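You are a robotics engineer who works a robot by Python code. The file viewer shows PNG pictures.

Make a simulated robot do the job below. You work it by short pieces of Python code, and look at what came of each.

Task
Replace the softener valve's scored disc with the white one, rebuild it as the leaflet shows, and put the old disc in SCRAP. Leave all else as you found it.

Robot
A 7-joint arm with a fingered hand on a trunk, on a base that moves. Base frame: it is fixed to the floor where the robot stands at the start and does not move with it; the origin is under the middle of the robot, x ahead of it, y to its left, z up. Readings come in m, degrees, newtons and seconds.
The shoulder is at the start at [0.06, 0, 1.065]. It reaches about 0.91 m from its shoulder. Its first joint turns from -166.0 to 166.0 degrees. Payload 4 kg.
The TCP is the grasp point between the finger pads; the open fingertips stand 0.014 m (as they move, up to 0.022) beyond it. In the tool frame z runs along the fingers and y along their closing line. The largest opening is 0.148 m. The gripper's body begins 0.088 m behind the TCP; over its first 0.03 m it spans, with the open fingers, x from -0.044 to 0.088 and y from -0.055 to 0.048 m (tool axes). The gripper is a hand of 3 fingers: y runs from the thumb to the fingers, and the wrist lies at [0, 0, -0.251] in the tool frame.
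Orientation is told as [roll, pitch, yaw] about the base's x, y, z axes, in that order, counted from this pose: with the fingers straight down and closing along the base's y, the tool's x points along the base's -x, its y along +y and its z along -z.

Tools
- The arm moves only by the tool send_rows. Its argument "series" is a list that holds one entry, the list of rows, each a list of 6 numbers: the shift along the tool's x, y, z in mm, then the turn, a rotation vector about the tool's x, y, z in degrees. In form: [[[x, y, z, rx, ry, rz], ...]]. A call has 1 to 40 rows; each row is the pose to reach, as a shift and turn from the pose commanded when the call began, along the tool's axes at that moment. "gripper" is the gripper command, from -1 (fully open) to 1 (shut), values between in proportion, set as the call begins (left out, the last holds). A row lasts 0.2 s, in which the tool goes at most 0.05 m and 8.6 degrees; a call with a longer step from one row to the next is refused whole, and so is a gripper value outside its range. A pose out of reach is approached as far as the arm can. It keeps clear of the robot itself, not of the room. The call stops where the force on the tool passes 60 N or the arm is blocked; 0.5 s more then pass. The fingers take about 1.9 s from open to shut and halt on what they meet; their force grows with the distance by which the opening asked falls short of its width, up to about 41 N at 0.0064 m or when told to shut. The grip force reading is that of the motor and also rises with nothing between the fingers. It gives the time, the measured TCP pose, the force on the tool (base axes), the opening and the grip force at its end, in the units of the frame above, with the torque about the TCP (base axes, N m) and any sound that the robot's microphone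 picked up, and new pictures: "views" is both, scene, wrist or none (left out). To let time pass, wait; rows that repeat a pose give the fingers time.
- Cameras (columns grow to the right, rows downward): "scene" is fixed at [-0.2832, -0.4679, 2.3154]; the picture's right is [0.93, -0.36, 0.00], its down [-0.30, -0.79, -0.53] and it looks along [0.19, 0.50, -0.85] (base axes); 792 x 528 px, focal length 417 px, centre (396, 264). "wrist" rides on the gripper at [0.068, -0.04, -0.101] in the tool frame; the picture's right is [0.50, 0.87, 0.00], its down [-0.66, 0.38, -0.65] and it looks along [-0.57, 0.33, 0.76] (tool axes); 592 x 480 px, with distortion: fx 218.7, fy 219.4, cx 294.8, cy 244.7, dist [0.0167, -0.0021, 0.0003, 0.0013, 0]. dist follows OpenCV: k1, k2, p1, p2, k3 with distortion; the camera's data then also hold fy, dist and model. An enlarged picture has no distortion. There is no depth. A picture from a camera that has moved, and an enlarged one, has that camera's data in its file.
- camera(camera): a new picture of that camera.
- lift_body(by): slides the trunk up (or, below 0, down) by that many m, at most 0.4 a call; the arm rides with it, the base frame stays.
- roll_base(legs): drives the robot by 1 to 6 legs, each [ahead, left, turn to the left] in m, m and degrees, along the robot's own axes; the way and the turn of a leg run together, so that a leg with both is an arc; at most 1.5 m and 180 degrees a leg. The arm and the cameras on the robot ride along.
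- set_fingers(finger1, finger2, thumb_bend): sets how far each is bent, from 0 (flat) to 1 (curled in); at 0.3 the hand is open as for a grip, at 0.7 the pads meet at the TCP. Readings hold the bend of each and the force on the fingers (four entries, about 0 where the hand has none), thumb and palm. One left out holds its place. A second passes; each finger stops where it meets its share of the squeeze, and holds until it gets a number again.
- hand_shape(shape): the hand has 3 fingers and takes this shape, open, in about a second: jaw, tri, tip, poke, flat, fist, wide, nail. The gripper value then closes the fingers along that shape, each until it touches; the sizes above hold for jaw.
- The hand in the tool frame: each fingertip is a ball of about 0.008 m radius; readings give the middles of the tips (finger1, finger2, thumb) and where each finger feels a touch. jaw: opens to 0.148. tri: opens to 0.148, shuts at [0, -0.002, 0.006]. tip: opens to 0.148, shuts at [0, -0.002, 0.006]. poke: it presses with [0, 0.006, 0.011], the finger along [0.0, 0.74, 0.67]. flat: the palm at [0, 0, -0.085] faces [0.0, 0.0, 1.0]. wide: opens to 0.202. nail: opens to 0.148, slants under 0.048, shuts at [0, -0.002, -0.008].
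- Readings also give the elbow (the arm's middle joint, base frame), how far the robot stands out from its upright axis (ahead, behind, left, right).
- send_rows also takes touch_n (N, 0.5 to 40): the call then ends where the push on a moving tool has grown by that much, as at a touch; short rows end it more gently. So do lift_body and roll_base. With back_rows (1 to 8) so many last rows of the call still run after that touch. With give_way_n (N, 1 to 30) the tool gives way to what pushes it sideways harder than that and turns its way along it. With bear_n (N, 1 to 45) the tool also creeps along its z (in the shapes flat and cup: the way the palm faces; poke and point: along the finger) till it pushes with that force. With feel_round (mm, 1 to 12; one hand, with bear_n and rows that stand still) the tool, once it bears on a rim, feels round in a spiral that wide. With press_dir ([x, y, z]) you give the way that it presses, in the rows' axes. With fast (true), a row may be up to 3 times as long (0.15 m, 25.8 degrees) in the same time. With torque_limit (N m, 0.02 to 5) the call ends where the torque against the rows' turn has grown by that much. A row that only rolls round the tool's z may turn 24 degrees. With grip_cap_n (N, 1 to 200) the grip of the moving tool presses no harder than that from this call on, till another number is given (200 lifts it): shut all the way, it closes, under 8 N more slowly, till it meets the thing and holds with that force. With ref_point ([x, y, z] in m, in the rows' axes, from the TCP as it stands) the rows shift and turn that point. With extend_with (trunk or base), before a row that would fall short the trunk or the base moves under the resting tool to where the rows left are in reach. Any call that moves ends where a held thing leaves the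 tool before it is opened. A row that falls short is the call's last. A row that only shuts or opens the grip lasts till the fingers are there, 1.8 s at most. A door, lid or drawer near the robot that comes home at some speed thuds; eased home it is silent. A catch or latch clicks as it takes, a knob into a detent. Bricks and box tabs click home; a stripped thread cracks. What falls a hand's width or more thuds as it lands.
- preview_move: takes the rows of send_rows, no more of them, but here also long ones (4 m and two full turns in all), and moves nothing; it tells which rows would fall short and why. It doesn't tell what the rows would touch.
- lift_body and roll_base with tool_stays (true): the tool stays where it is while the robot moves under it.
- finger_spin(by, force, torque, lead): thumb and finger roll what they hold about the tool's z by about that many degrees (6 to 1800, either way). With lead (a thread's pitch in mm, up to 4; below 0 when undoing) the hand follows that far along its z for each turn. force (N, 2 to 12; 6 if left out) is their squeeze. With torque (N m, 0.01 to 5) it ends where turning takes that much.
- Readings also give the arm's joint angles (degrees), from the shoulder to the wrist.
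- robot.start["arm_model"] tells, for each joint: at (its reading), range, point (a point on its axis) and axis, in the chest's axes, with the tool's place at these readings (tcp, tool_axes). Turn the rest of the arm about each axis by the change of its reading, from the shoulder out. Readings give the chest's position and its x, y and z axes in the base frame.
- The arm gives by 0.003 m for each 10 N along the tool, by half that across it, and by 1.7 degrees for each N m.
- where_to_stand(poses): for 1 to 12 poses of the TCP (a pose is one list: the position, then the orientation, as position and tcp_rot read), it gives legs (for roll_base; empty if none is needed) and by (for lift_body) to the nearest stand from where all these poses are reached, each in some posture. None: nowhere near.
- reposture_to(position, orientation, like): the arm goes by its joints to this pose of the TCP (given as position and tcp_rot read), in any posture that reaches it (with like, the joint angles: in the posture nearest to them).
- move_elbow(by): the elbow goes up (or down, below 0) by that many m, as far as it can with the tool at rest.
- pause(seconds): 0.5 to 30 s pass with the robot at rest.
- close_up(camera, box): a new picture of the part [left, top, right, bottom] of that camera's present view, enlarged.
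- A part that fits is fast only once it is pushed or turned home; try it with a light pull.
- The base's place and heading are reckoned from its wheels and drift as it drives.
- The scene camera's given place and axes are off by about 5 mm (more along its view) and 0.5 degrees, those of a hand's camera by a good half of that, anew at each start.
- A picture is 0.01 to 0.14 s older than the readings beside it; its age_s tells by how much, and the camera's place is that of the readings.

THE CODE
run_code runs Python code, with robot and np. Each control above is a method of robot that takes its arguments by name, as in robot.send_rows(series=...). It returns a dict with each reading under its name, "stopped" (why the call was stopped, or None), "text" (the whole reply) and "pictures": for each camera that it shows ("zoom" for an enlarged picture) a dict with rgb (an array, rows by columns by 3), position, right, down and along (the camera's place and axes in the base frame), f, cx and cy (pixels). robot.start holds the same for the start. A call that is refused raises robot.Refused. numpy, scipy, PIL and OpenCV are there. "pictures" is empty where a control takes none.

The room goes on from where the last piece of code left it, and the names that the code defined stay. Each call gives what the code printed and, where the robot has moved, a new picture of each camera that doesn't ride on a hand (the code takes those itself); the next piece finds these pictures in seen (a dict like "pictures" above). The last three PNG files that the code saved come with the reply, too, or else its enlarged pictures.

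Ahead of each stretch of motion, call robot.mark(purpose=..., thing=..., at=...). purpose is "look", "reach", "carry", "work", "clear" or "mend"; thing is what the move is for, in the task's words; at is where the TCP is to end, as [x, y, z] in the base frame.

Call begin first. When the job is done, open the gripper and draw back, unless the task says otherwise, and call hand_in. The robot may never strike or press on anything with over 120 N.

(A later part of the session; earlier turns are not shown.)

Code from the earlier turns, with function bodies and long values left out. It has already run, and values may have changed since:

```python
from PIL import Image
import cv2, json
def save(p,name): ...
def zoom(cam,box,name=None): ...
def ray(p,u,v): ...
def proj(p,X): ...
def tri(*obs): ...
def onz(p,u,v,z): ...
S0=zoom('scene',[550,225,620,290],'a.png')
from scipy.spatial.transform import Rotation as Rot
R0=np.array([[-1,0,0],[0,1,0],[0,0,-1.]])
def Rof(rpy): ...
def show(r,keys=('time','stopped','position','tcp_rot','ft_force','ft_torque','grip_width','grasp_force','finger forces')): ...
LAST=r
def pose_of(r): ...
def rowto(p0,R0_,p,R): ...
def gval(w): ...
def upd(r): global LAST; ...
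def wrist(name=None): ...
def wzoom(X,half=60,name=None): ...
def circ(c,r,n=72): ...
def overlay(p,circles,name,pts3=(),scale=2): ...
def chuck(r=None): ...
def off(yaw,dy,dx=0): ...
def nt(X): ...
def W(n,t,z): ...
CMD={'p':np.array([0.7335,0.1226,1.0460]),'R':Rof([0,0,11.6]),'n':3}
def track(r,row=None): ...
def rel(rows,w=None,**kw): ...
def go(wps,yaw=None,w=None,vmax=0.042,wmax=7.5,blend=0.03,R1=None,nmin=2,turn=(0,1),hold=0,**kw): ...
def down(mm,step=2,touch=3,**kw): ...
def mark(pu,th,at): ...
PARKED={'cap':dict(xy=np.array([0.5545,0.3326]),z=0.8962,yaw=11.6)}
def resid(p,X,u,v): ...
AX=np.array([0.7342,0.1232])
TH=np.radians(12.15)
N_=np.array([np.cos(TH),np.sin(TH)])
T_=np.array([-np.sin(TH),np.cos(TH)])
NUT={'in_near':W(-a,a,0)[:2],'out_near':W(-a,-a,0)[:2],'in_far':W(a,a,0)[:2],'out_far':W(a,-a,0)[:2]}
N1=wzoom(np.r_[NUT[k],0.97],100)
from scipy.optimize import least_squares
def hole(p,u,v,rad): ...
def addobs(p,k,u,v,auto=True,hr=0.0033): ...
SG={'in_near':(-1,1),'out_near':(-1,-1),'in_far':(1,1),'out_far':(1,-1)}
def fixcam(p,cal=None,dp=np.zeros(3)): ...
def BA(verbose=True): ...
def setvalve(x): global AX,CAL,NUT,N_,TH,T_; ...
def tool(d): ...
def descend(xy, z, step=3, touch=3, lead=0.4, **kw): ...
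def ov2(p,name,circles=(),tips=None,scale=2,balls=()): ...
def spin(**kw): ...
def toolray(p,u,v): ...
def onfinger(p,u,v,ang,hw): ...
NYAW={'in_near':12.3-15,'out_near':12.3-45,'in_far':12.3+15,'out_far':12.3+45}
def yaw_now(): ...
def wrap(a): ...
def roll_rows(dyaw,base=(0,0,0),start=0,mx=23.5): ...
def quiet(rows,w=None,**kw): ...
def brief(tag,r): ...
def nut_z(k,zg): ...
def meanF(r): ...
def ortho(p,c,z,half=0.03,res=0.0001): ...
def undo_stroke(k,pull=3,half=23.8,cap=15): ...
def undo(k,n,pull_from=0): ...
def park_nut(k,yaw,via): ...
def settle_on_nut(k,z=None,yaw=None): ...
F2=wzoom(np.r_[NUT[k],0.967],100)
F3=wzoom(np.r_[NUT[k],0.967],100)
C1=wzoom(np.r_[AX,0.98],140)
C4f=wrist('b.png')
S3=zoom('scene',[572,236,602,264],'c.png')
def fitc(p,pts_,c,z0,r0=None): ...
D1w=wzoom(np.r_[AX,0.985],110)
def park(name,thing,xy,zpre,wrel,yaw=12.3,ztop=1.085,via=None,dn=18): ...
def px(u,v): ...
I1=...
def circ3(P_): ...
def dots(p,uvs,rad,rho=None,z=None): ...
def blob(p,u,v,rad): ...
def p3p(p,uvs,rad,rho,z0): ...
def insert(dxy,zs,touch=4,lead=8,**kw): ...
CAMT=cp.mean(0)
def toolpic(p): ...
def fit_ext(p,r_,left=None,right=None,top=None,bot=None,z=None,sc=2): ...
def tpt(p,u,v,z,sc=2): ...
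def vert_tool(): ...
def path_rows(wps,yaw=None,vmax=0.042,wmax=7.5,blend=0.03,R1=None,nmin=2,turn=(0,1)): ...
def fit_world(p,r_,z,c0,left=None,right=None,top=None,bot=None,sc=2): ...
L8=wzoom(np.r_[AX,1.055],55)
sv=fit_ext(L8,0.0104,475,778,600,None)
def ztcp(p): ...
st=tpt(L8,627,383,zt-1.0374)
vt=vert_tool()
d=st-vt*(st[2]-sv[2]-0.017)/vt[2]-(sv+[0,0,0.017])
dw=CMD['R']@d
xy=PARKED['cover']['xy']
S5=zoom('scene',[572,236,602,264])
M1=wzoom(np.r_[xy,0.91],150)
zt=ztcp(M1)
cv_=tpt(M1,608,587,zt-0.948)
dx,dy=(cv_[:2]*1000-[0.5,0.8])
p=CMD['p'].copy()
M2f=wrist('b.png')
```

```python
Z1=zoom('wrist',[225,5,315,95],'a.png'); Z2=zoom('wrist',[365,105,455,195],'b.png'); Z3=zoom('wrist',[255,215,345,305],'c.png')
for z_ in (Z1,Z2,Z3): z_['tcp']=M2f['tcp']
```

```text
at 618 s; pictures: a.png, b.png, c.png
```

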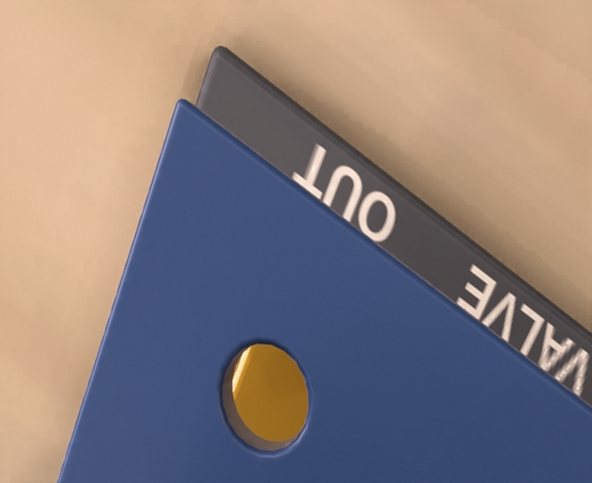

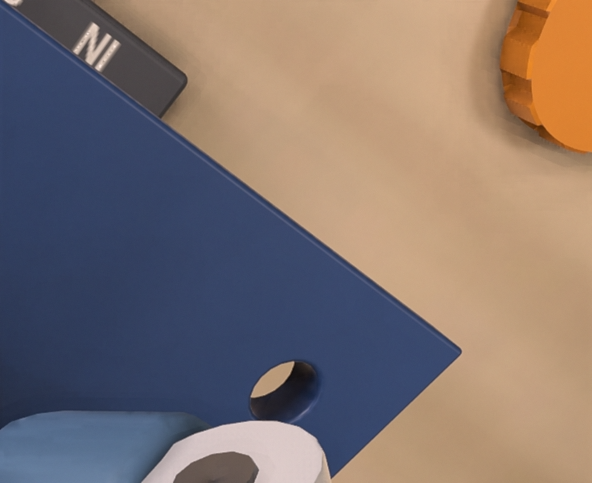

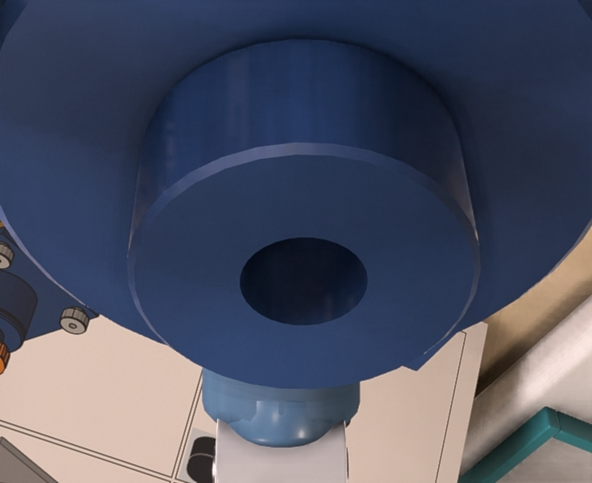

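```python
def h2(u,v): return ((u+0.5)/2-0.5,(v+0.5)/2-0.5)
# calibrate the base-plate corners against studs, nuts and stem seen in the same pictures
sets=[(D1w,[('b',(-1,1),h2(1116,184)),('b',(1,-1),h2(137,357)),('p',np.r_[AX,1.0374],h2(609,716)),('p',np.r_[NUT['in_near'],0.961],h2(1004,306)),('p',np.r_[NUT['in_far'],0.961],h2(678,681))]),
(I1,[('b',(-1,1),h2(1049,192)),('b',(1,-1),h2(191,352)),('p',np.r_[NUT['in_near'],0.961],h2(940,285)),('p',np.r_[NUT['out_far'],0.961],h2(297,458))]),
(F3,[('b',(-1,-1),h2(351,262)),('p',np.r_[NUT['out_near'],0.9666],h2(597,486)),('p',np.r_[NUT['out_far'],0.961],h2(850,836))]),
(N1,[('b',(-1,1),h2(836,186)),('p',np.r_[NUT['in_near'],0.9666],h2(602,469)),('p',np.r_[NUT['in_far'],0.9666],h2(468,876))]),
(F2,[('b',(1,-1),h2(379,148)),('p',np.r_[NUT['out_far'],0.9666],h2(604,484)),('p',np.r_[NUT['in_far'],0.961],h2(861,829))]),
(C1,[('b',(-1,1),h2(988,278)),('b',(1,-1),h2(250,402)),('p',np.r_[AX,1.0374],h2(599,652)),('p',np.r_[NUT['out_near'],0.961],h2(505,93)),('p',np.r_[NUT['in_near'],0.961],h2(895,365)),('c',(-1,1),h2(974,332)),('c',(1,1),h2(668,678))]),
(F3,[('c',(-1,-1),h2(467,397)),('c',(1,-1),h2(806,861)),('p',np.r_[NUT['out_near'],0.9666],h2(597,486)),('p',np.r_[NUT['out_far'],0.961],h2(850,836))])]
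def f(x):
    res=[]
    for i,(p,ob) in enumerate(sets):
        q=fixcam(p,None,x[5+3*i:8+3*i]/1000)
        for t,a_,uv in ob:
            X=W(a_[0]*x[0]/1000,a_[1]*x[1]/1000,x[2]/1000) if t=='b' else (W(a_[0]*x[3]/1000,a_[1]*x[3]/1000,x[4]/1000) if t=='c' else a_)
            res+=list((proj(q,X)[0]-uv)*((X-q['position'])@q['along'])/p['f']*1000/0.3)
    return np.r_[res,x[5:]/0.9]
s=least_squares(f,np.r_[75,87,891,65,953,np.zeros(3*len(sets))]); print(s.x[:5],'rms',np.sqrt(np.mean(s.fun**2))); BN,BT,BZ,CH_,CZ=s.x[:5]/1000
def valve_fix(obs):
    def f(x):
        res=[]
        for p,X,uv in obs:
            q=fixcam(p,None,x/1000); res+=list((proj(q,X)[0]-uv)*((X-q['position'])@q['along'])/p['f']*1000/0.4)
        return np.r_[res,x/0.8]
    s=least_squares(f,np.zeros(3)); print('cam fix mm',s.x,np.round(s.fun,1)); return s.x/1000
dp=valve_fix([(Z1,W(-BN,-BT,BZ),(218,46)),(Z2,W(-BN,BT,BZ),(188,81))])
def cover_pose(obs,dp,z0):
    def f(x):
        Rr=Rot.from_euler('z',np.degrees(TH)+x[3],degrees=True).as_matrix(); Rr=Rot.from_rotvec([x[4],x[5],0],degrees=True).as_matrix()@Rr; res=[]
        for p,m,uv in obs:
            q=fixcam(p,None,dp); X=x[:3]/1000+Rr@np.array(m); res+=list((proj(q,X)[0]-uv)*((X-q['position'])@q['along'])/p['f']*1000/0.25)
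        return np.r_[res,x[4:]/1.5]
    s=least_squares(f,np.r_[AX*1000,z0*1000,0,0,0]); x=s.x; print('cover',x,'res',np.round(s.fun,1),'off mm',x[:2]-AX*1000); return x
cobs=[(Z1,(-.05,-.05,0),(265,397)),(Z1,(-CH_,-CH_,0),(181,98)),(Z2,(-.05,.05,0),(286,393)),(Z2,(-CH_,CH_,0),(463,351)),(Z3,(0,0,1.008-CZ),(304,280))]
cx_=cover_pose(cobs,dp,1.065)
```

```text
[ 74.3792  89.4163 891.8244  63.6516 951.7205] rms 1.4757285651638787
cam fix mm [ 0.3604 -1.2174 -0.0537] [-0.4 -0.2 -0.3 -0.1  0.5 -1.5 -0.1]
cover [ 730.8631  122.7552 1063.7605   -0.1807   -2.8746    2.3577] res [-0.4  1.5 -2.  -1.3  0.4  0.7  0.3  1.7  1.7 -2.6 -1.9  1.6] off mm [-3.2457 -0.8979]
at 618 s; pictures: none, as the robot has not moved
```

```python
def calib(p,obs,z0):
    q=fixcam(p)
    def f(x):
        Rr=Rot.from_euler('z',np.degrees(TH)+x[3],degrees=True).as_matrix(); res=[]
        for t,s_,uv in obs:
            m={'h':(s_[0]*0.05,s_[1]*0.05,0),'c':(s_[0]*x[4]/1000,s_[1]*x[4]/1000,0),'n':(0,0,x[5]/1000)}[t]
            X=x[:3]/1000+Rr@np.array(m); res+=list((proj(q,X)[0]-uv)*((X-q['position'])@q['along'])/p['f']*1000/0.25)
        return np.array(res)
    s=least_squares(f,np.r_[p['tcp'][0][:2]*1000,z0*1000,0,64,56]); print(s.x,np.round(s.fun,1)); return s.x
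xa=calib(M1,[('h',(-1,-1),h2(506,109)),('h',(-1,1),h2(895,367)),('c',(-1,1),h2(983,342)),('c',(1,1),h2(676,685)),('n',(0,0),h2(608,587))],0.892)
xb=calib(C4f,[('h',(-1,-1),(256,92)),('c',(-1,-1),(241,42)),('h',(-1,1),(399,184)),('c',(-1,1),(431,177)),('n',(0,0),(294,274))],0.892)
xc=calib(M2f,[('h',(-1,-1),(264,78)),('c',(-1,-1),(251,25)),('h',(-1,1),(407,177)),('c',(-1,1),(439,171)),('n',(0,0),(302,267))],1.064)
cobs=[(Z1,(-.05,-.05,0),(265,397)),(Z1,(-xa[4]/1000,-xa[4]/1000,0),(181,98)),(Z2,(-.05,.05,0),(286,393)),(Z2,(-xa[4]/1000,xa[4]/1000,0),(463,351)),(Z3,(0,0,xa[5]/1000),(304,280))]
cx_=cover_pose(cobs,dp,1.065)
fit_ext(Z3,0.016,127,482,142,388,sc=1); print(toolpic(Z3)['position'])
```

```text
[686.6741 323.2275 890.8294   1.0297  63.8016  60.1647] [ 0.1  0.  -0.2 -1.  -0.   0.6  0.   0.3  0.1 -0. ]
[688.9042 322.9625 890.9473   0.7289  63.33    60.5856] [ 1.2  0.  -0.7  0.1  0.7  0.8 -0.4 -0.9 -0.8 -0. ]
[ 730.3565  123.632  1063.344    -0.2285   63.0406   61.1628] [ 1.8 -0.3 -0.9  0.3  0.7  1.7 -0.3 -1.8 -1.3  0. ]
cover [ 730.9899  122.783  1064.1238    0.0122    0.1194   -0.121 ] res [ 0.2  0.1 -0.2 -0.1 -0.3 -0.1  0.2  0.2  0.1 -0.1  0.1 -0.1] off mm [-3.1189 -0.8701]
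tool mm [  3.3   0.4 -27.9] res [ 0.1 -0.1 -0.2  0.2  0.   0. ]
[ 0.0692 -0.0413 -0.1017]
at 618 s; pictures: none, as the robot has not moved
```

```python
p=CMD['p'].copy()
go([p+[0.0027,0.0008,-0.012],p+[0.0027,0.0008,-0.05]],vmax=0.016,blend=0.005)
r=insert([0,0],[4,8,12,16,20,25,30,35,40],touch=5)
M3=wzoom(np.r_[AX,0.975],170,'a.png'); M3f=wrist()
S7=zoom('scene',[572,236,612,282],'c.png')
```

```text
time: 619.2 | stopped: None | position: [0.7365, 0.1235, 1.0444] | tcp_rot: [-0.1, 0.1, 12.4] | ft_force: [0.1, -1.2, -2.2] | ft_torque: [-0.04, -0.02, -0.02] | grip_width: 0.059 | grasp_force: 25.2 | finger forces: [25.3, 21.0, 0.1, 0.0, 21.9, 0.0]
   innov mm [-0.4 -1.1 -0.8] cmd [0.7369 0.1246 1.0452]
time: 621.4 | stopped: None | position: [0.7362, 0.1236, 1.0063] | tcp_rot: [-0.1, 0.1, 12.4] | ft_force: [0.4, 0.9, -2.1] | ft_torque: [0.0, 0.0, -0.02] | grip_width: 0.059 | grasp_force: 24.9 | finger forces: [24.8, 21.5, 0.0, 0.1, 22.0, 0.0]
   innov mm [-0.7 -1.   1.1] cmd [0.7367 0.1243 1.0055]
at 621 s; pictures: scene, a.png, c.png
```

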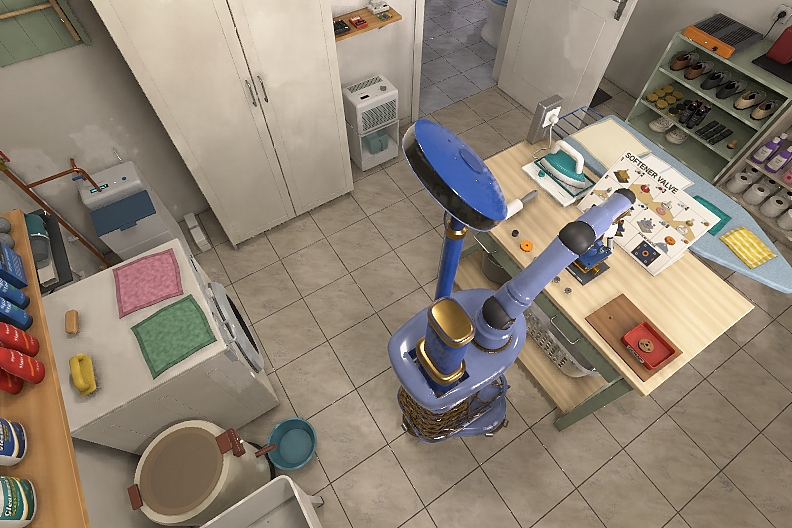

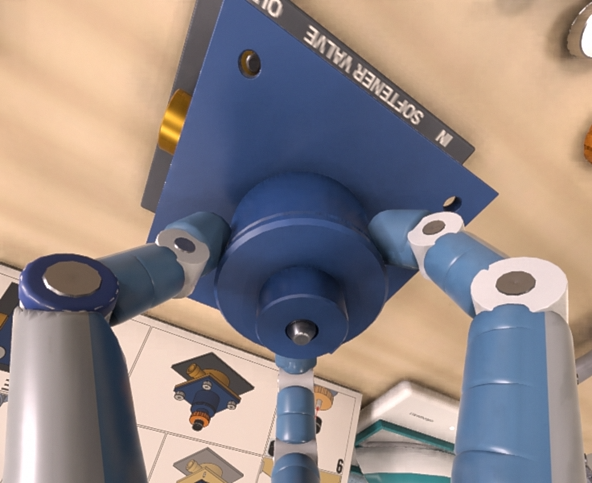

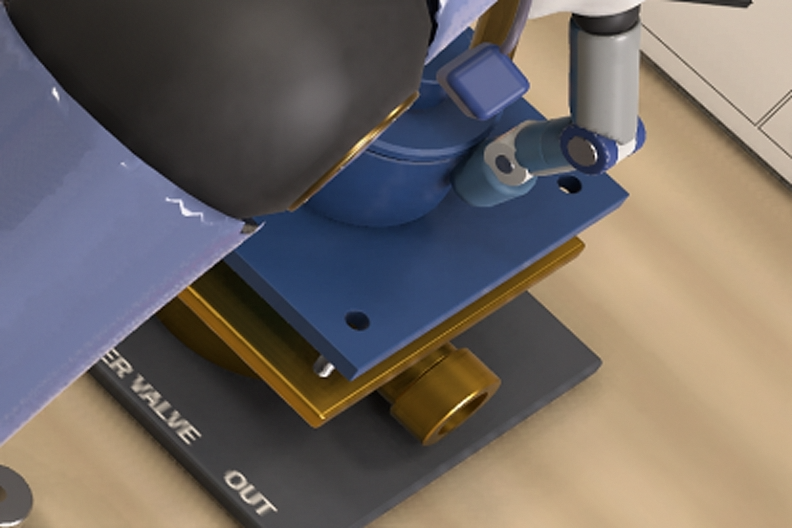

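```python
r=insert([0,0.0002],[3,6,9,12,15,18,20.5,23,25,27,29,31],touch=7)
M4=wzoom(np.r_[AX,0.965],170,'a.png')
S8=zoom('scene',[572,236,612,282],'c.png')
```

```text
time: 624.2 | stopped: stopped in row 11: the force on the tool changed by as much as was asked; the commanded pose now lies on the row's line, as far along as the tool got | position: [0.7363, 0.1237, 0.9829] | tcp_rot: [-0.1, 0.1, 12.4] | ft_force: [0.5, 0.7, -1.2] | ft_torque: [0.01, 0.02, 0.0] | grip_width: 0.0589 | grasp_force: 25.3 | finger forces: [25.2, 21.1, 0.0, 0.1, 22.2, 0.0]
   >> stopped in row 11: the force on the tool changed by as much as was asked; the commanded pose now lies on the row's line, as far along as the tool got
at 624 s; pictures: scene, a.png, c.png
```

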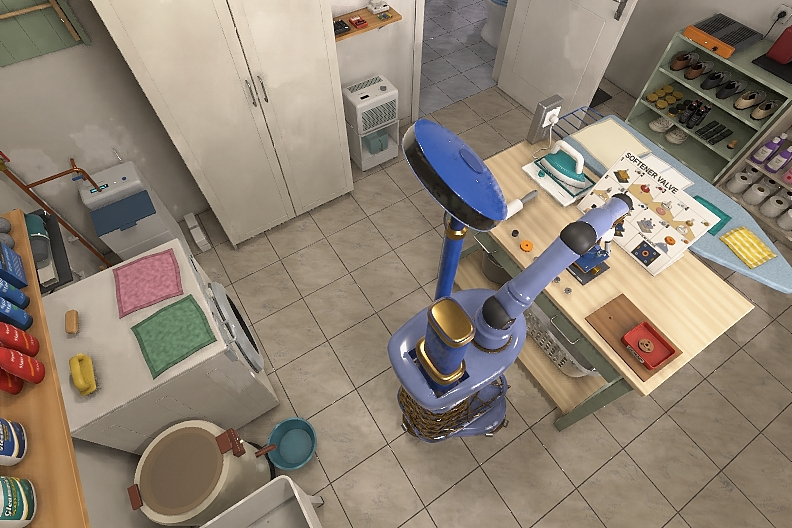

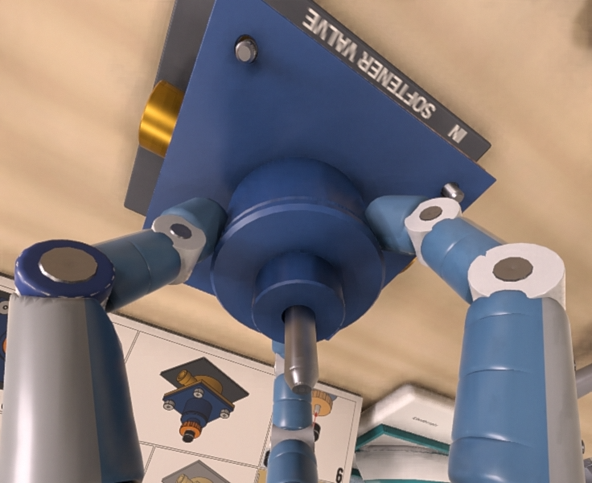

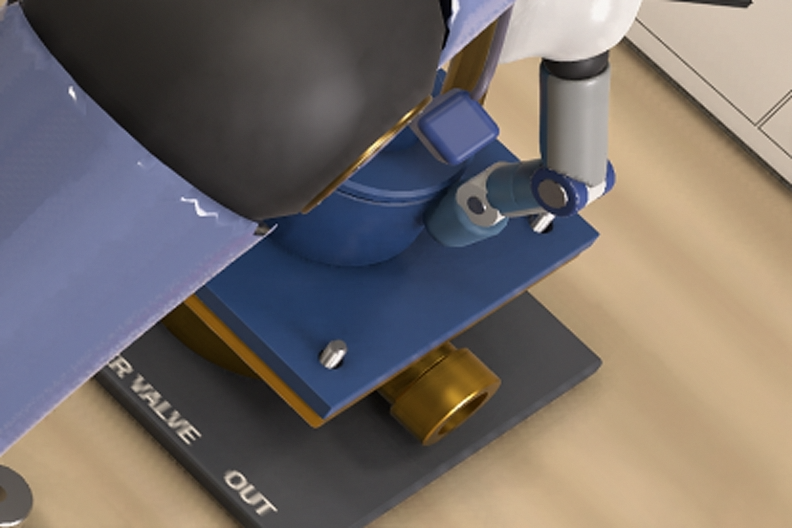

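```python
mark('clear','blue cover',CMD['p'])
rel([[0]*6],w=0.078)
def to_parked(k,yaw,via,w=0.034):
    xy=PARKED[k]['xy']; mark('reach','cover nut',np.r_[xy,0.898])
    p=CMD['p'].copy()
    go([[p[0],p[1],via[0][2]]]+via+[np.r_[xy,0.98],np.r_[xy,0.922]],yaw=yaw,w=w,blend=0.02,vmax=0.04,wmax=8.4,turn=(0.2,0.85),hold=0)
    P_=wzoom(np.r_[xy,0.895],50); ov2(P_,'a.png',[(*xy,0.898,0.012)]); return P_
k='out_near'
PARKED[k]['xy']=np.array([0.6103,0.0212])
O1=to_parked(k,NYAW[k]+23.8,[W(-0.08,-0.04,1.08)])
```

```text
time: 625.6 | stopped: None | position: [0.7365, 0.1237, 0.9824] | tcp_rot: [-0.1, 0.1, 12.4] | ft_force: [0.6, -0.5, -0.3] | ft_torque: [0.01, 0.01, 0.0] | grip_width: 0.0778 | grasp_force: 0.1 | finger forces: [0.0, 0.0, 0.0, 0.0, 0.0, 0.1]
   >> mean force: [0.24, 0.39, 0.27]
   innov mm [ 0.2  0.  -0.5] cmd [0.7364 0.1237 0.9827]
time: 627.4 | stopped: stopped in row 7: the held thing left the tool; the commanded pose is now the measured one | position: [0.7134, 0.1045, 1.0784] | tcp_rot: [0.0, -0.1, 7.5] | ft_force: [-0.8, -0.3, 0.1] | ft_torque: [0.01, 0.01, -0.01] | grip_width: 0.0158 | grasp_force: 24.4 | finger forces: [0.0, 0.0, 0.0, 0.0, 0.1, 0.1]
   >> stopped in row 7: the held thing left the tool; the commanded pose is now the measured one
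at 628 s; pictures: scene, a.png
```

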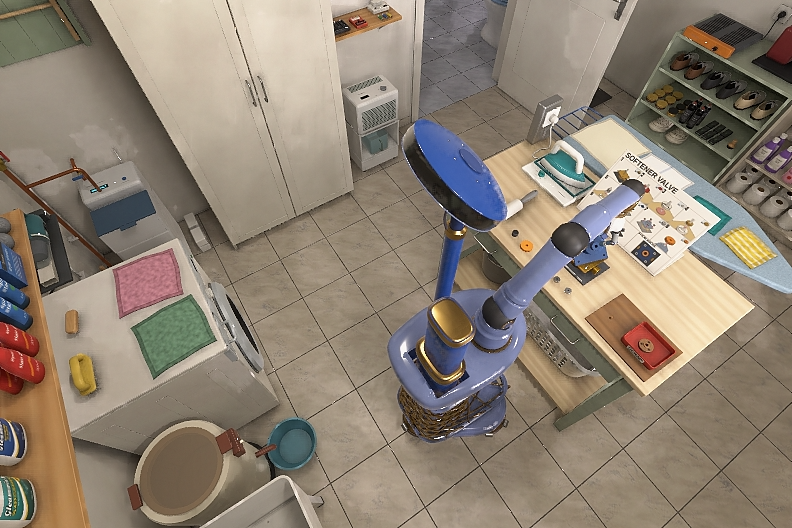

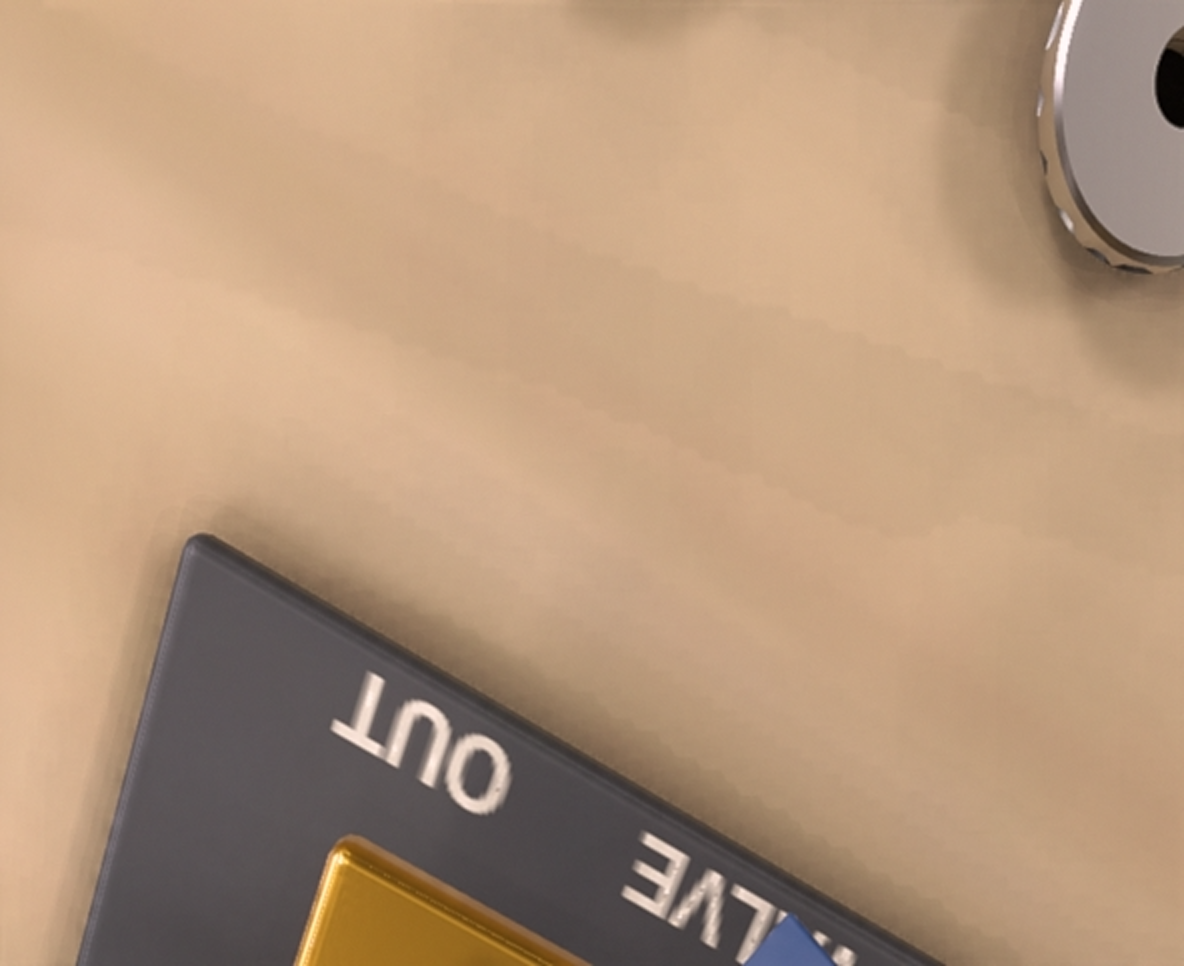

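```python
print(LAST['text'])
X1f=wrist('a.png'); X1=zoom('wrist',[200,60,440,300],'b.png'); X1['tcp']=X1f['tcp']
zoom('scene',[560,215,625,285],'c.png');
```

```text
time: 627.4
position: [0.7134, 0.1045, 1.0784]
tcp_rot: [0.0, -0.1, 7.5]
ft_force: [-0.8, -0.3, 0.1]
ft_torque: [0.01, 0.01, -0.01]
grip_width: 0.0158
grasp_force: 24.4
shape: tip
bend: [0.73, 0.72, 0.66]
finger forces: [0.0, 0.0, 0.0, 0.0, 0.1, 0.1]
fingertips: [[0.0051, 0.0031, -0.0011], [-0.0067, 0.0036, -0.0017], [0.0002, -0.0104, -0.0001]]
joint angles: [7.1, 22.5, 15.6, 80.5, -6.0, 77.7, -77.2]
elbow: [0.4089, -0.0064, 1.3638]
joints allow a turn about the tool's z of: [300.0, -100.0]
trunk travel left (down, up): [-0.501, 0.089]
robot x, y, heading: [0.1918, -0.0397, 11.5]
stands out: [0.599, 0.344, 0.319, 0.302]
chest position: [0.19, -0.0406, 1.0655]
chest axes: [[0.9794, 0.2017, -0.0003], [-0.2017, 0.9794, 0.0], [0.0003, 0.0001, 1.0]]
stopped in row 7: the held thing left the tool; the commanded pose is now the measured one
at 628 s; pictures: a.png, b.png, c.png
```

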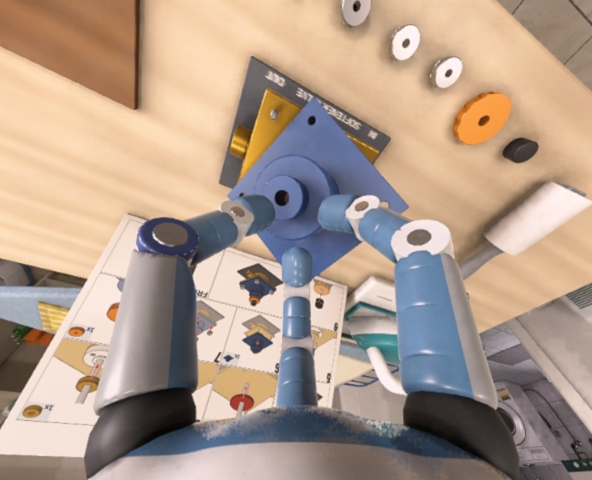

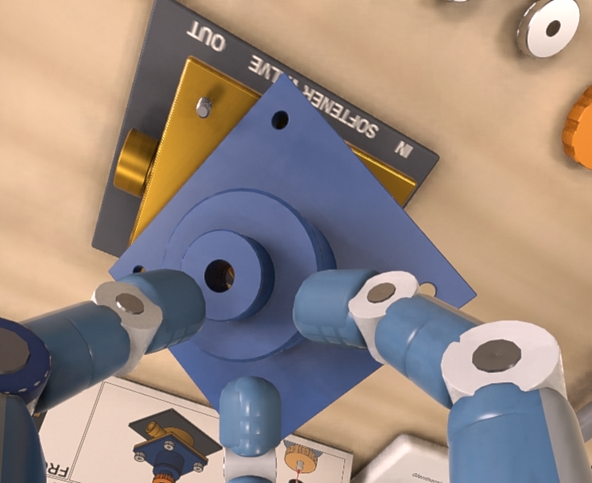

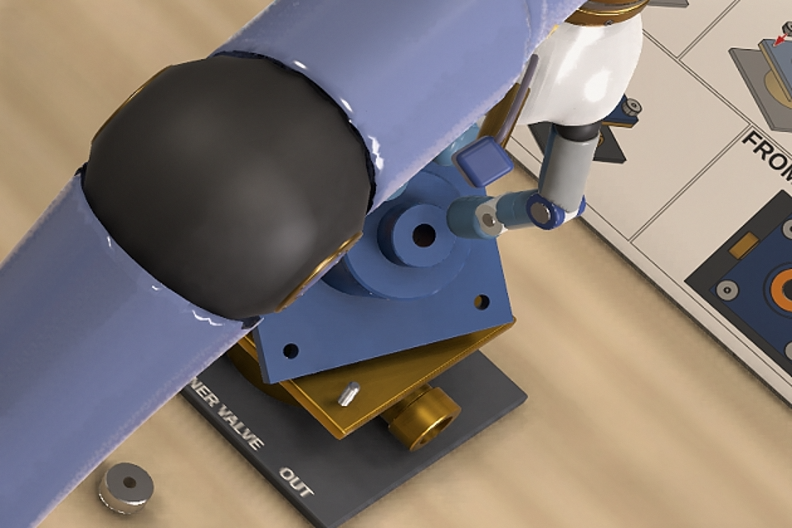

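```python
XS=zoom('scene',[560,215,625,285]); XS2=zoom('scene',[550,225,620,290]); 
a_=cv2.absdiff(XS2['rgb'],S0['rgb']); Image.fromarray(np.hstack([S0['rgb'],XS2['rgb']])).save('a.png')
dp=valve_fix([(X1,W(-BN,BT,BZ),(440,157)),(X1,W(BN,-BT,BZ),(92,246)),(X1,np.r_[NUT['out_near'],0.961],(202,108)),(X1f,W(-BN,-BT,BZ),(251.5,56.5))])
# scene camera: shift it so that the valve's fixed points agree
def scene_fix(p,obs):
    def f(x):
        q=dict(p); q['position']=p['position']+x/1000
        return np.r_[np.concatenate([(proj(q,X)[0]-uv) for X,uv in obs]),x/20]
    s=least_squares(f,np.zeros(3)); print('scene fix',s.x,np.round(s.fun,1)); q=dict(p); q['position']=p['position']+s.x/1000; return q
XSc=scene_fix(XS,[(W(BN,-BT,BZ),(527,395)),(np.r_[NUT['out_near'],0.961],(353,388))])
hc=xa[4]/1000; hn=xa[5]/1000
qx=fixcam(X1,None,dp)
ob=[(qx,(-hc,-hc,0),(282,72)),(qx,(-.05,-.05,0),(280,119)),(qx,(-hc,hc,0),(476,297)),(qx,(-.05,.05,0),(428,290)),(qx,(hc,-hc,0),(109,272)),(qx,(0,0,hn),(220,276)),
    (XSc,(-.05,-.05,0),(290,351)),(XSc,(.05,-.05,0),(481,302)),(XSc,(0,0,hn),(424,235))]
def pose6(ob,x0):
    def f(x):
        Rr=Rot.from_rotvec(x[3:],degrees=True).as_matrix(); res=[]
        for q,m,uv in ob:
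            X=x[:3]/1000+Rr@np.array(m); dist=(X-q['position'])@q['along']; res+=list((proj(q,X)[0]-uv)*dist/q['f']*1000/(0.3 if dist<0.6 else 0.9))
        return np.array(res)
    s=least_squares(f,x0); print(s.x,np.round(s.fun,1)); return s.x[:3]/1000,Rot.from_rotvec(s.x[3:],degrees=True).as_matrix()
cP,cR=pose6(ob,np.r_[AX*1000,1000,0,0,-15])
print('normal',cR[:,2],'tilt',np.degrees(np.arccos(cR[2,2])),'azimuth nt',np.degrees(np.arctan2(cR[:2,2]@T_,cR[:2,2]@N_)))
print('stem tip in cover frame',cR.T@(np.r_[AX,1.0374]-cP),'stem at z=1.0',cR.T@(np.r_[AX,1.0]-cP))
for s_ in SG.values(): X=cP+cR@np.array([s_[0]*hc,s_[1]*hc,-0.008]); print(s_,nt(X),X[2])
```

```text
cam fix mm [-0.4999 -0.552   0.3422] [ 0.1 -0.5 -0.6 -1.2  1.   3.5 -0.6 -1.9 -0.6 -0.7  0.4]
scene fix [ 11.0446  11.9278 -19.6164] [-0.9  3.1  0.9 -2.9  0.6  0.6 -1. ]
[729.4017 127.2113 993.9249  34.9256  -9.8862  -5.4339] [ 1.7 -0.3 -0.4  1.8  1.9 -3.5 -1.7  1.9 -1.  -0.7 -1.1  1.2 -0.7  0.7 -0.5 -0.3 -0.8 -0.4]
normal [-0.1889 -0.5608  0.8061] tilt 36.28365468570361 azimuth nt -120.93508000451364
stem tip in cover frame [0.0109 0.0223 0.0362] stem at z=1.0 [0.0059 0.0008 0.006 ]
(-1, 1) [-0.0472  0.0809] 1.0157769634606455
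(-1, -1) [-0.0741 -0.0198] 0.9421969486705164
(1, 1) [0.0713 0.0369] 1.0327552567664016
(1, -1) [ 0.0444 -0.0639] 0.9591752419762725
at 628 s; pictures: a.png
```

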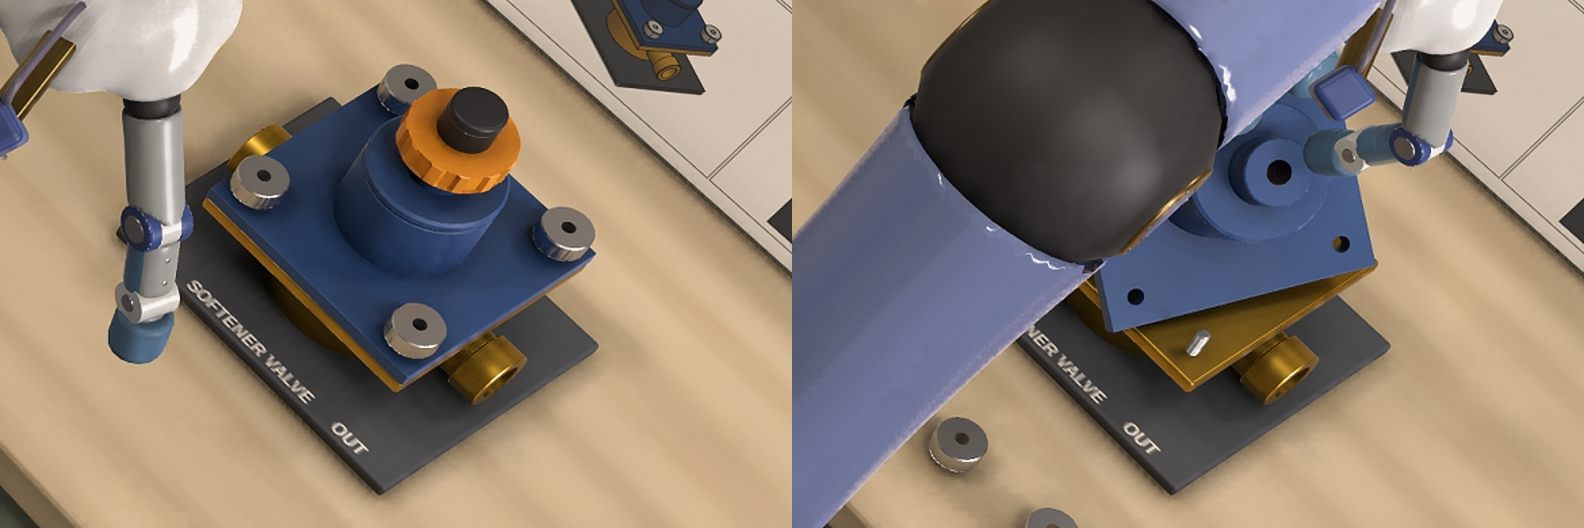

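```python
Rg=cR@R0
pre=cP+cR@np.array([0,0,0.080])
rows=path_rows([pre+[0,0,0.004],pre],R1=Rg,vmax=0.02,wmax=6)
print(robot.preview_move(series=[rows])['text'])
print(robot.preview_move(series=[[[float(v) for v in rowto(CMD['p'],CMD['R'],cP+cR@np.array([0,0,0.032]),Rg)]]])['text'])
mark('mend','blue cover',cP+cR@np.array([0,0,0.032]))
rel(rows+[rows[-1]],w=0.084)
X2=wzoom(cP+cR@np.array([0,0,0.02]),150); X2f=wrist('b.png')
def ovpts(p,pts_,name,scale=2,dp=np.zeros(3)):
    q=fixcam(p,None,dp); im=cv2.resize(np.ascontiguousarray(p['rgb']).astype(np.uint8),None,fx=scale,fy=scale,interpolation=cv2.INTER_CUBIC)
    for X in pts_:
        uv=(proj(q,X)+0.5)*scale-0.5; cv2.polylines(im,[np.round(uv*16).astype(np.int32)],False,(0,255,0),1,cv2.LINE_AA,4)
    Image.fromarray(im).save(name)
def cover_lines(P_,R_):
    L=[circ([0,0,hn],0.016),circ([0,0,0.043],0.032),np.array([[-hc,-hc,0],[-hc,hc,0],[hc,hc,0],[hc,-hc,0],[-hc,-hc,0]])]+[circ([s[0]*.05,s[1]*.05,0],0.004) for s in SG.values()]
    return [P_+l@R_.T for l in L]
ovpts(X2,cover_lines(cP,cR),'a.png')
```

```text
every row is in reach
fingertips at the last pose, as now bent (base frame): [[0.697, 0.098, 1.058], [0.736, 0.092, 1.064], [0.715, 0.065, 1.041]]
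every row is in reach
fingertips at the last pose, as now bent (base frame): [[0.706, 0.125, 1.02], [0.745, 0.119, 1.025], [0.724, 0.092, 1.002]]
time: 630.7 | stopped: None | position: [0.715, 0.0817, 1.0595] | tcp_rot: [35.7, -8.0, -7.8] | ft_force: [0.2, -0.4, 0.3] | ft_torque: [-0.01, -0.01, -0.01] | grip_width: 0.0838 | grasp_force: 0.1 | finger forces: [0.2, 0.0, 0.1, 0.0, 0.0, 0.0]
   innov mm [ 0.7 -0.6  1.1] cmd [0.7146 0.082  1.059 ]
at 631 s; pictures: scene, b.png, a.png
```

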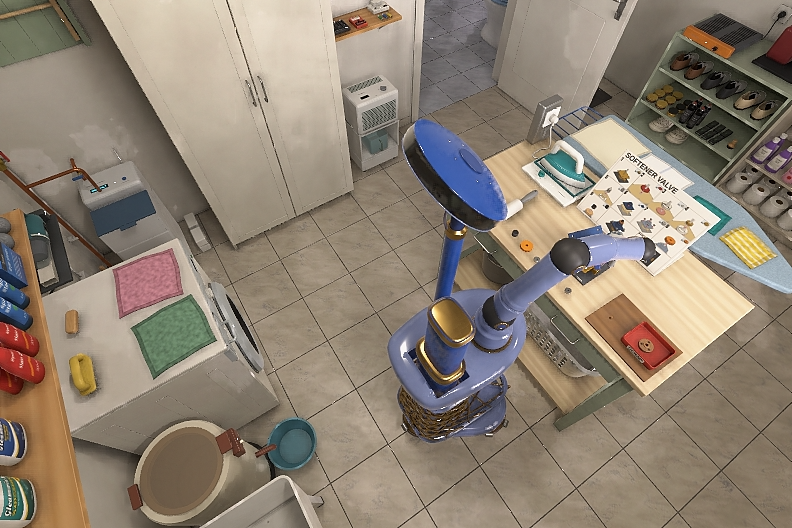

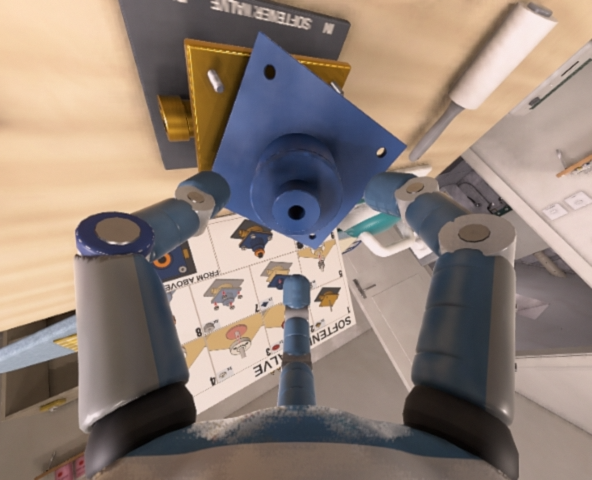

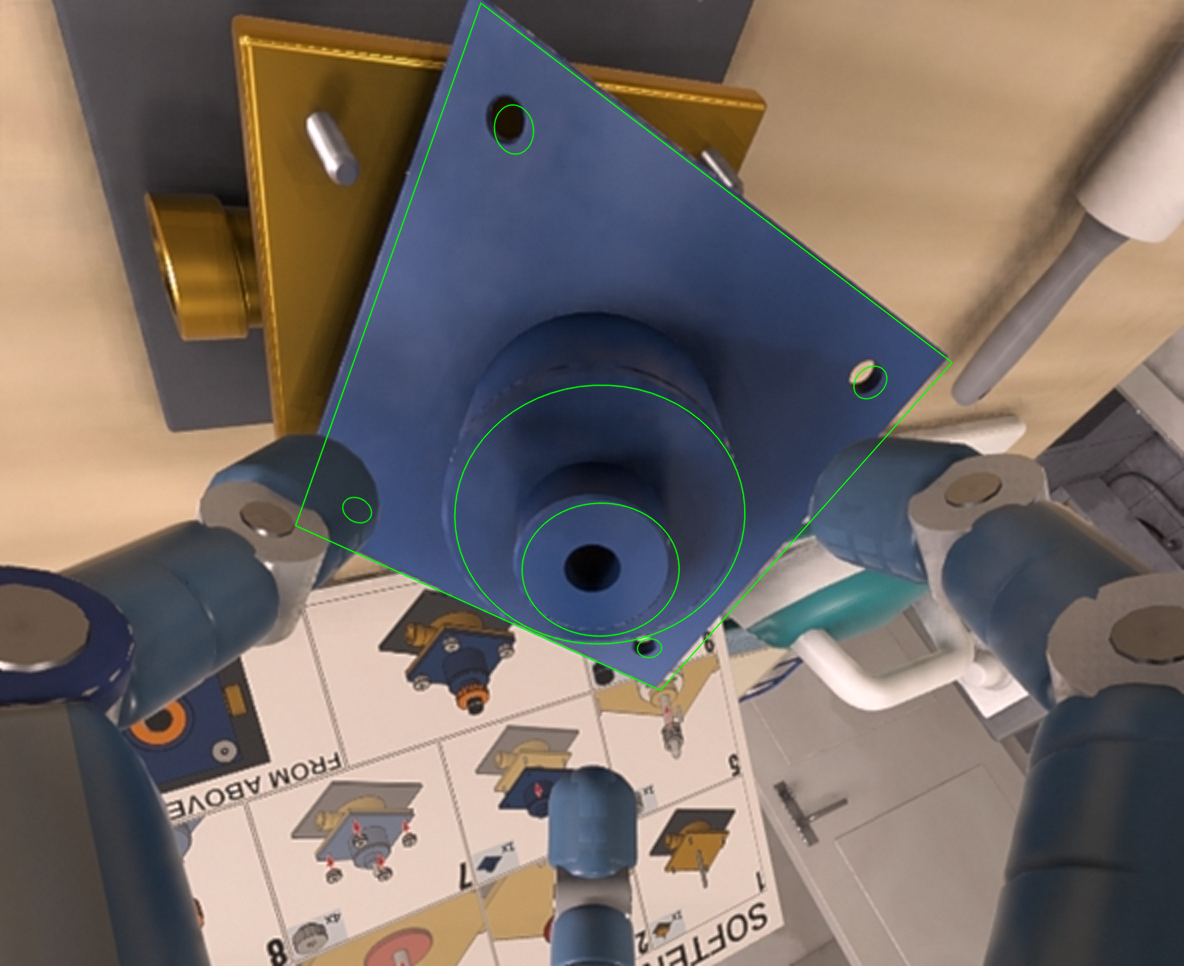

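```python
tq=toolpic(X2); tqf=toolpic(X2f)
ob=[(tq,(-.05,-.05,0),h2(507,120)),(tq,(-.05,.05,0),h2(866,377)),(tq,(-hc,hc,0),h2(948,357)),(tq,(.05,.05,0),h2(645,646)),(tq,(0,0,hn),h2(592,567)),(tqf,(-hc,-hc,0),(260.5,32))]
def pose_tool(ob,z0):
    def f(x):
        Rr=Rot.from_rotvec(x[3:],degrees=True).as_matrix()@R0; res=[]
        for q,m,uv in ob:
            X=x[:3]/1000+Rr@np.array(m); dist=(X-q['position'])@q['along']; res+=list((proj(q,X)[0]-uv)*dist/q['f']*1000/0.3)
        return np.array(res)
    s=least_squares(f,[0,0,z0,0,0,0]); print(s.x,np.round(s.fun,1)); return s.x
xt=pose_tool(ob,80)
Rr=Rot.from_rotvec(xt[3:],degrees=True).as_matrix()
tgt=xt[:3]+Rr@np.array([-0.8,-0.5,-32.0]); print('target in tool',tgt)
cP=CMD['p']+CMD['R']@xt[:3]/1000; cR=CMD['R']@Rr@R0
print('stem tip in cover frame',cR.T@(np.r_[AX,1.0374]-cP))
rows=[[tgt[0]*min(1,s*2),tgt[1]*min(1,s*2),tgt[2]*s]+list(xt[3:]*min(1,s*2)) for s in np.linspace(0.1,1,10)]
r=rel(rows,w=0.078,touch_n=2.5)
X3=wzoom(cP+cR@np.array([0,0,0.02]),150); ovpts(X3,cover_lines(cP,cR),'a.png')
```

```text
[ 2.2754 -1.3439 81.1153 -0.3384 -0.0515  0.5121] [ 0.7  0.7  0.1  0.5  0.1  0.3  0.  -0.3  0.3 -0.7 -1.3 -0.5]
target in tool [ 1.5095 -2.0399 49.1181]
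stem tip in cover frame [0.0126 0.0239 0.0365]
time: 633.1 | stopped: None | position: [0.7216, 0.1072, 1.0193] | tcp_rot: [36.4, -7.7, -8.3] | ft_force: [0.0, -0.2, -0.2] | ft_torque: [-0.01, 0.01, 0.03] | grip_width: 0.0779 | grasp_force: 0.0 | finger forces: [0.0, 0.1, 0.1, 0.1, 0.0, 0.0]
   innov mm [-0.8 -1.   1.3] cmd [0.7222 0.1078 1.0185]
at 633 s; pictures: scene, a.png
```

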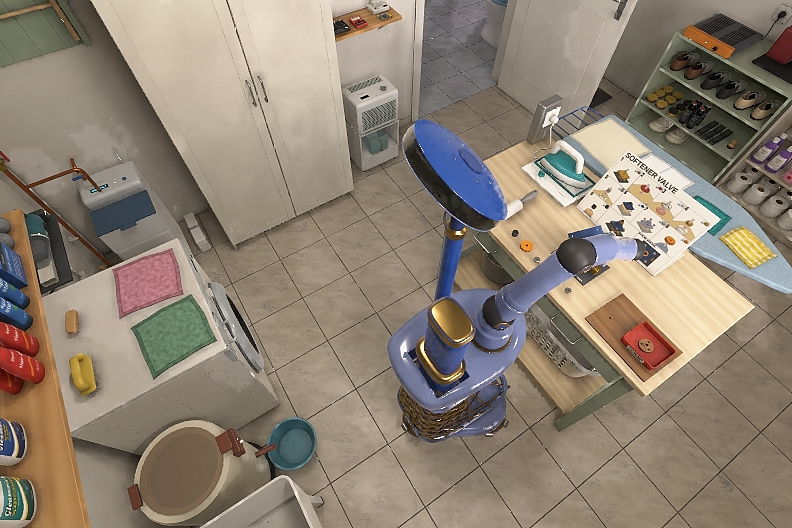

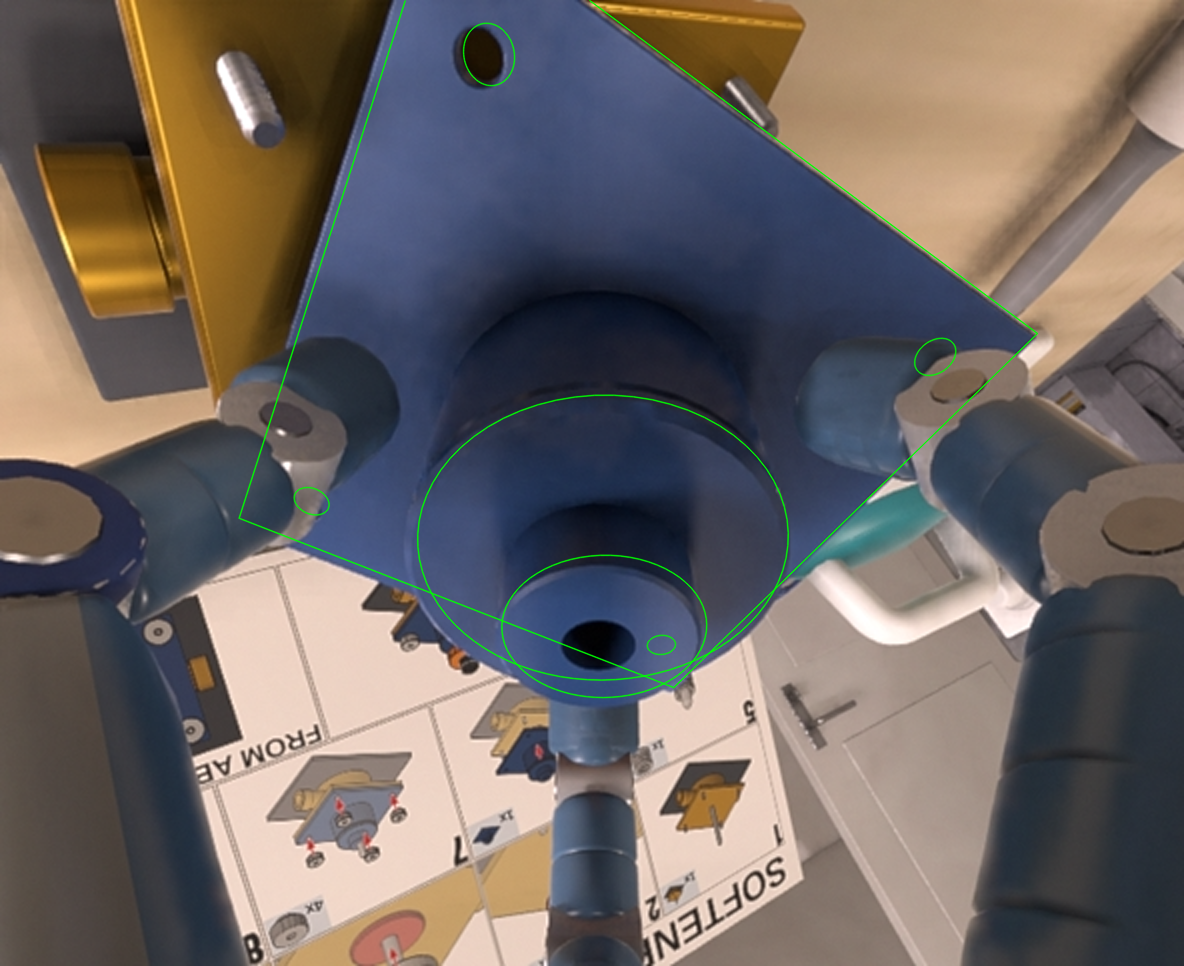

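```python
rel([[0]*6]*3,gripper=1,grip_cap_n=25); c=chuck(); print(LAST.get('touch'))
X4=wzoom(cP+cR@np.array([0,0,0.02]),170); ovpts(X4,cover_lines(cP,cR),'a.png')
p=CMD['p'].copy()
rows=path_rows([p+[0,0,0.012]+0.002*np.r_[cR[:2,2]*-1,0],np.r_[AX,1.075]+[0.001,0,0]],yaw=12.3,vmax=0.008,wmax=5,blend=0.008,turn=(0.12,1))
Pin=CMD['R'].T@(cP-p); Rin=CMD['R'].T@cR
def clear(row):
    Rt=CMD['R']@Rot.from_rotvec(row[3:],degrees=True).as_matrix(); Pt=p+CMD['R']@np.array(row[:3])/1000
    Pc=Pt+Rt@Pin; Rc=Rt@Rin
    S=np.vstack([circ([*AX,z],0.005 if z<1.033 else 0.003,24) for z in np.linspace(0.988,1.0374,20)]+[circ([*AX,z],0.0105,24) for z in (0.975,0.988)]+[circ([*AX,0.971],0.015,24)])
    L=(S-Pc)@Rc; m=L[:,2]>-0.009
    low=min((Pc+Rc@np.array([s[0]*hc,s[1]*hc,-0.008]))[2] for s in SG.values())
    return (round(np.hypot(L[m,0],L[m,1]).max()*1000,1) if m.any() else None, round(L[:,2].max()*1000,1), round(low,4))
print(clear([0]*6),[clear(r_) for r_ in rows])
```

```text
time: 634.8 | stopped: None | position: [0.7205, 0.1067, 1.0188] | tcp_rot: [36.3, -7.6, -8.3] | ft_force: [-0.3, -0.4, -0.8] | ft_torque: [-0.03, 0.06, -0.01] | grip_width: 0.0596 | grasp_force: 25.5 | finger forces: [21.1, 21.7, 0.0, 0.0, 22.3, 0.0]
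   >> mean force: [0.06, -0.12, -0.03]
   innov mm [-1.7 -1.1  0.3] cmd [0.7217 0.1075 1.0186]
chuck tool [-0.0013 -0.0007  0.0049] dia 0.0567 world [0.7227 0.1088 1.0147] tips [[0.0304, 0.0171, 0.0046], [-0.031, 0.0204, 0.0047], [-0.0001, -0.037, 0.0053]]
[[0.0263, 0.0152, 0.0052], [-0.0288, 0.0176, 0.0057], [-0.0004, -0.0319, 0.0051]]
(np.float64(29.4), np.float64(38.3), np.float64(0.9405)) [(np.float64(28.8), np.float64(37.6), np.float64(0.9415)), (np.float64(27.4), np.float64(36.1), np.float64(0.9436)), (np.float64(25.3), np.float64(33.7), np.float64(0.9468)), (np.float64(22.6), np.float64(31.5), np.float64(0.9521)), (np.float64(19.3), np.float64(29.1), np.float64(0.9591)), (np.float64(15.7), np.float64(26.3), np.float64(0.9672)), (np.float64(12.6), np.float64(22.9), np.float64(0.9762)), (np.float64(11.4), np.float64(18.7), np.float64(0.9859)), (np.float64(10.2), np.float64(14.2), np.float64(0.9959)), (np.float64(8.9), np.float64(9.5), np.float64(1.0056)), (np.float64(7.7), np.float64(5.1), np.float64(1.0146)), (np.float64(6.8), np.float64(1.2), np.float64(1.0224)), (np.float64(6.1), np.float64(-1.8), np.float64(1.0284)), (np.float64(5.9), np.float64(-3.8), np.float64(1.0325)), (np.float64(3.9), np.float64(-4.6), np.float64(1.0339))]
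at 635 s; pictures: scene, a.png
```

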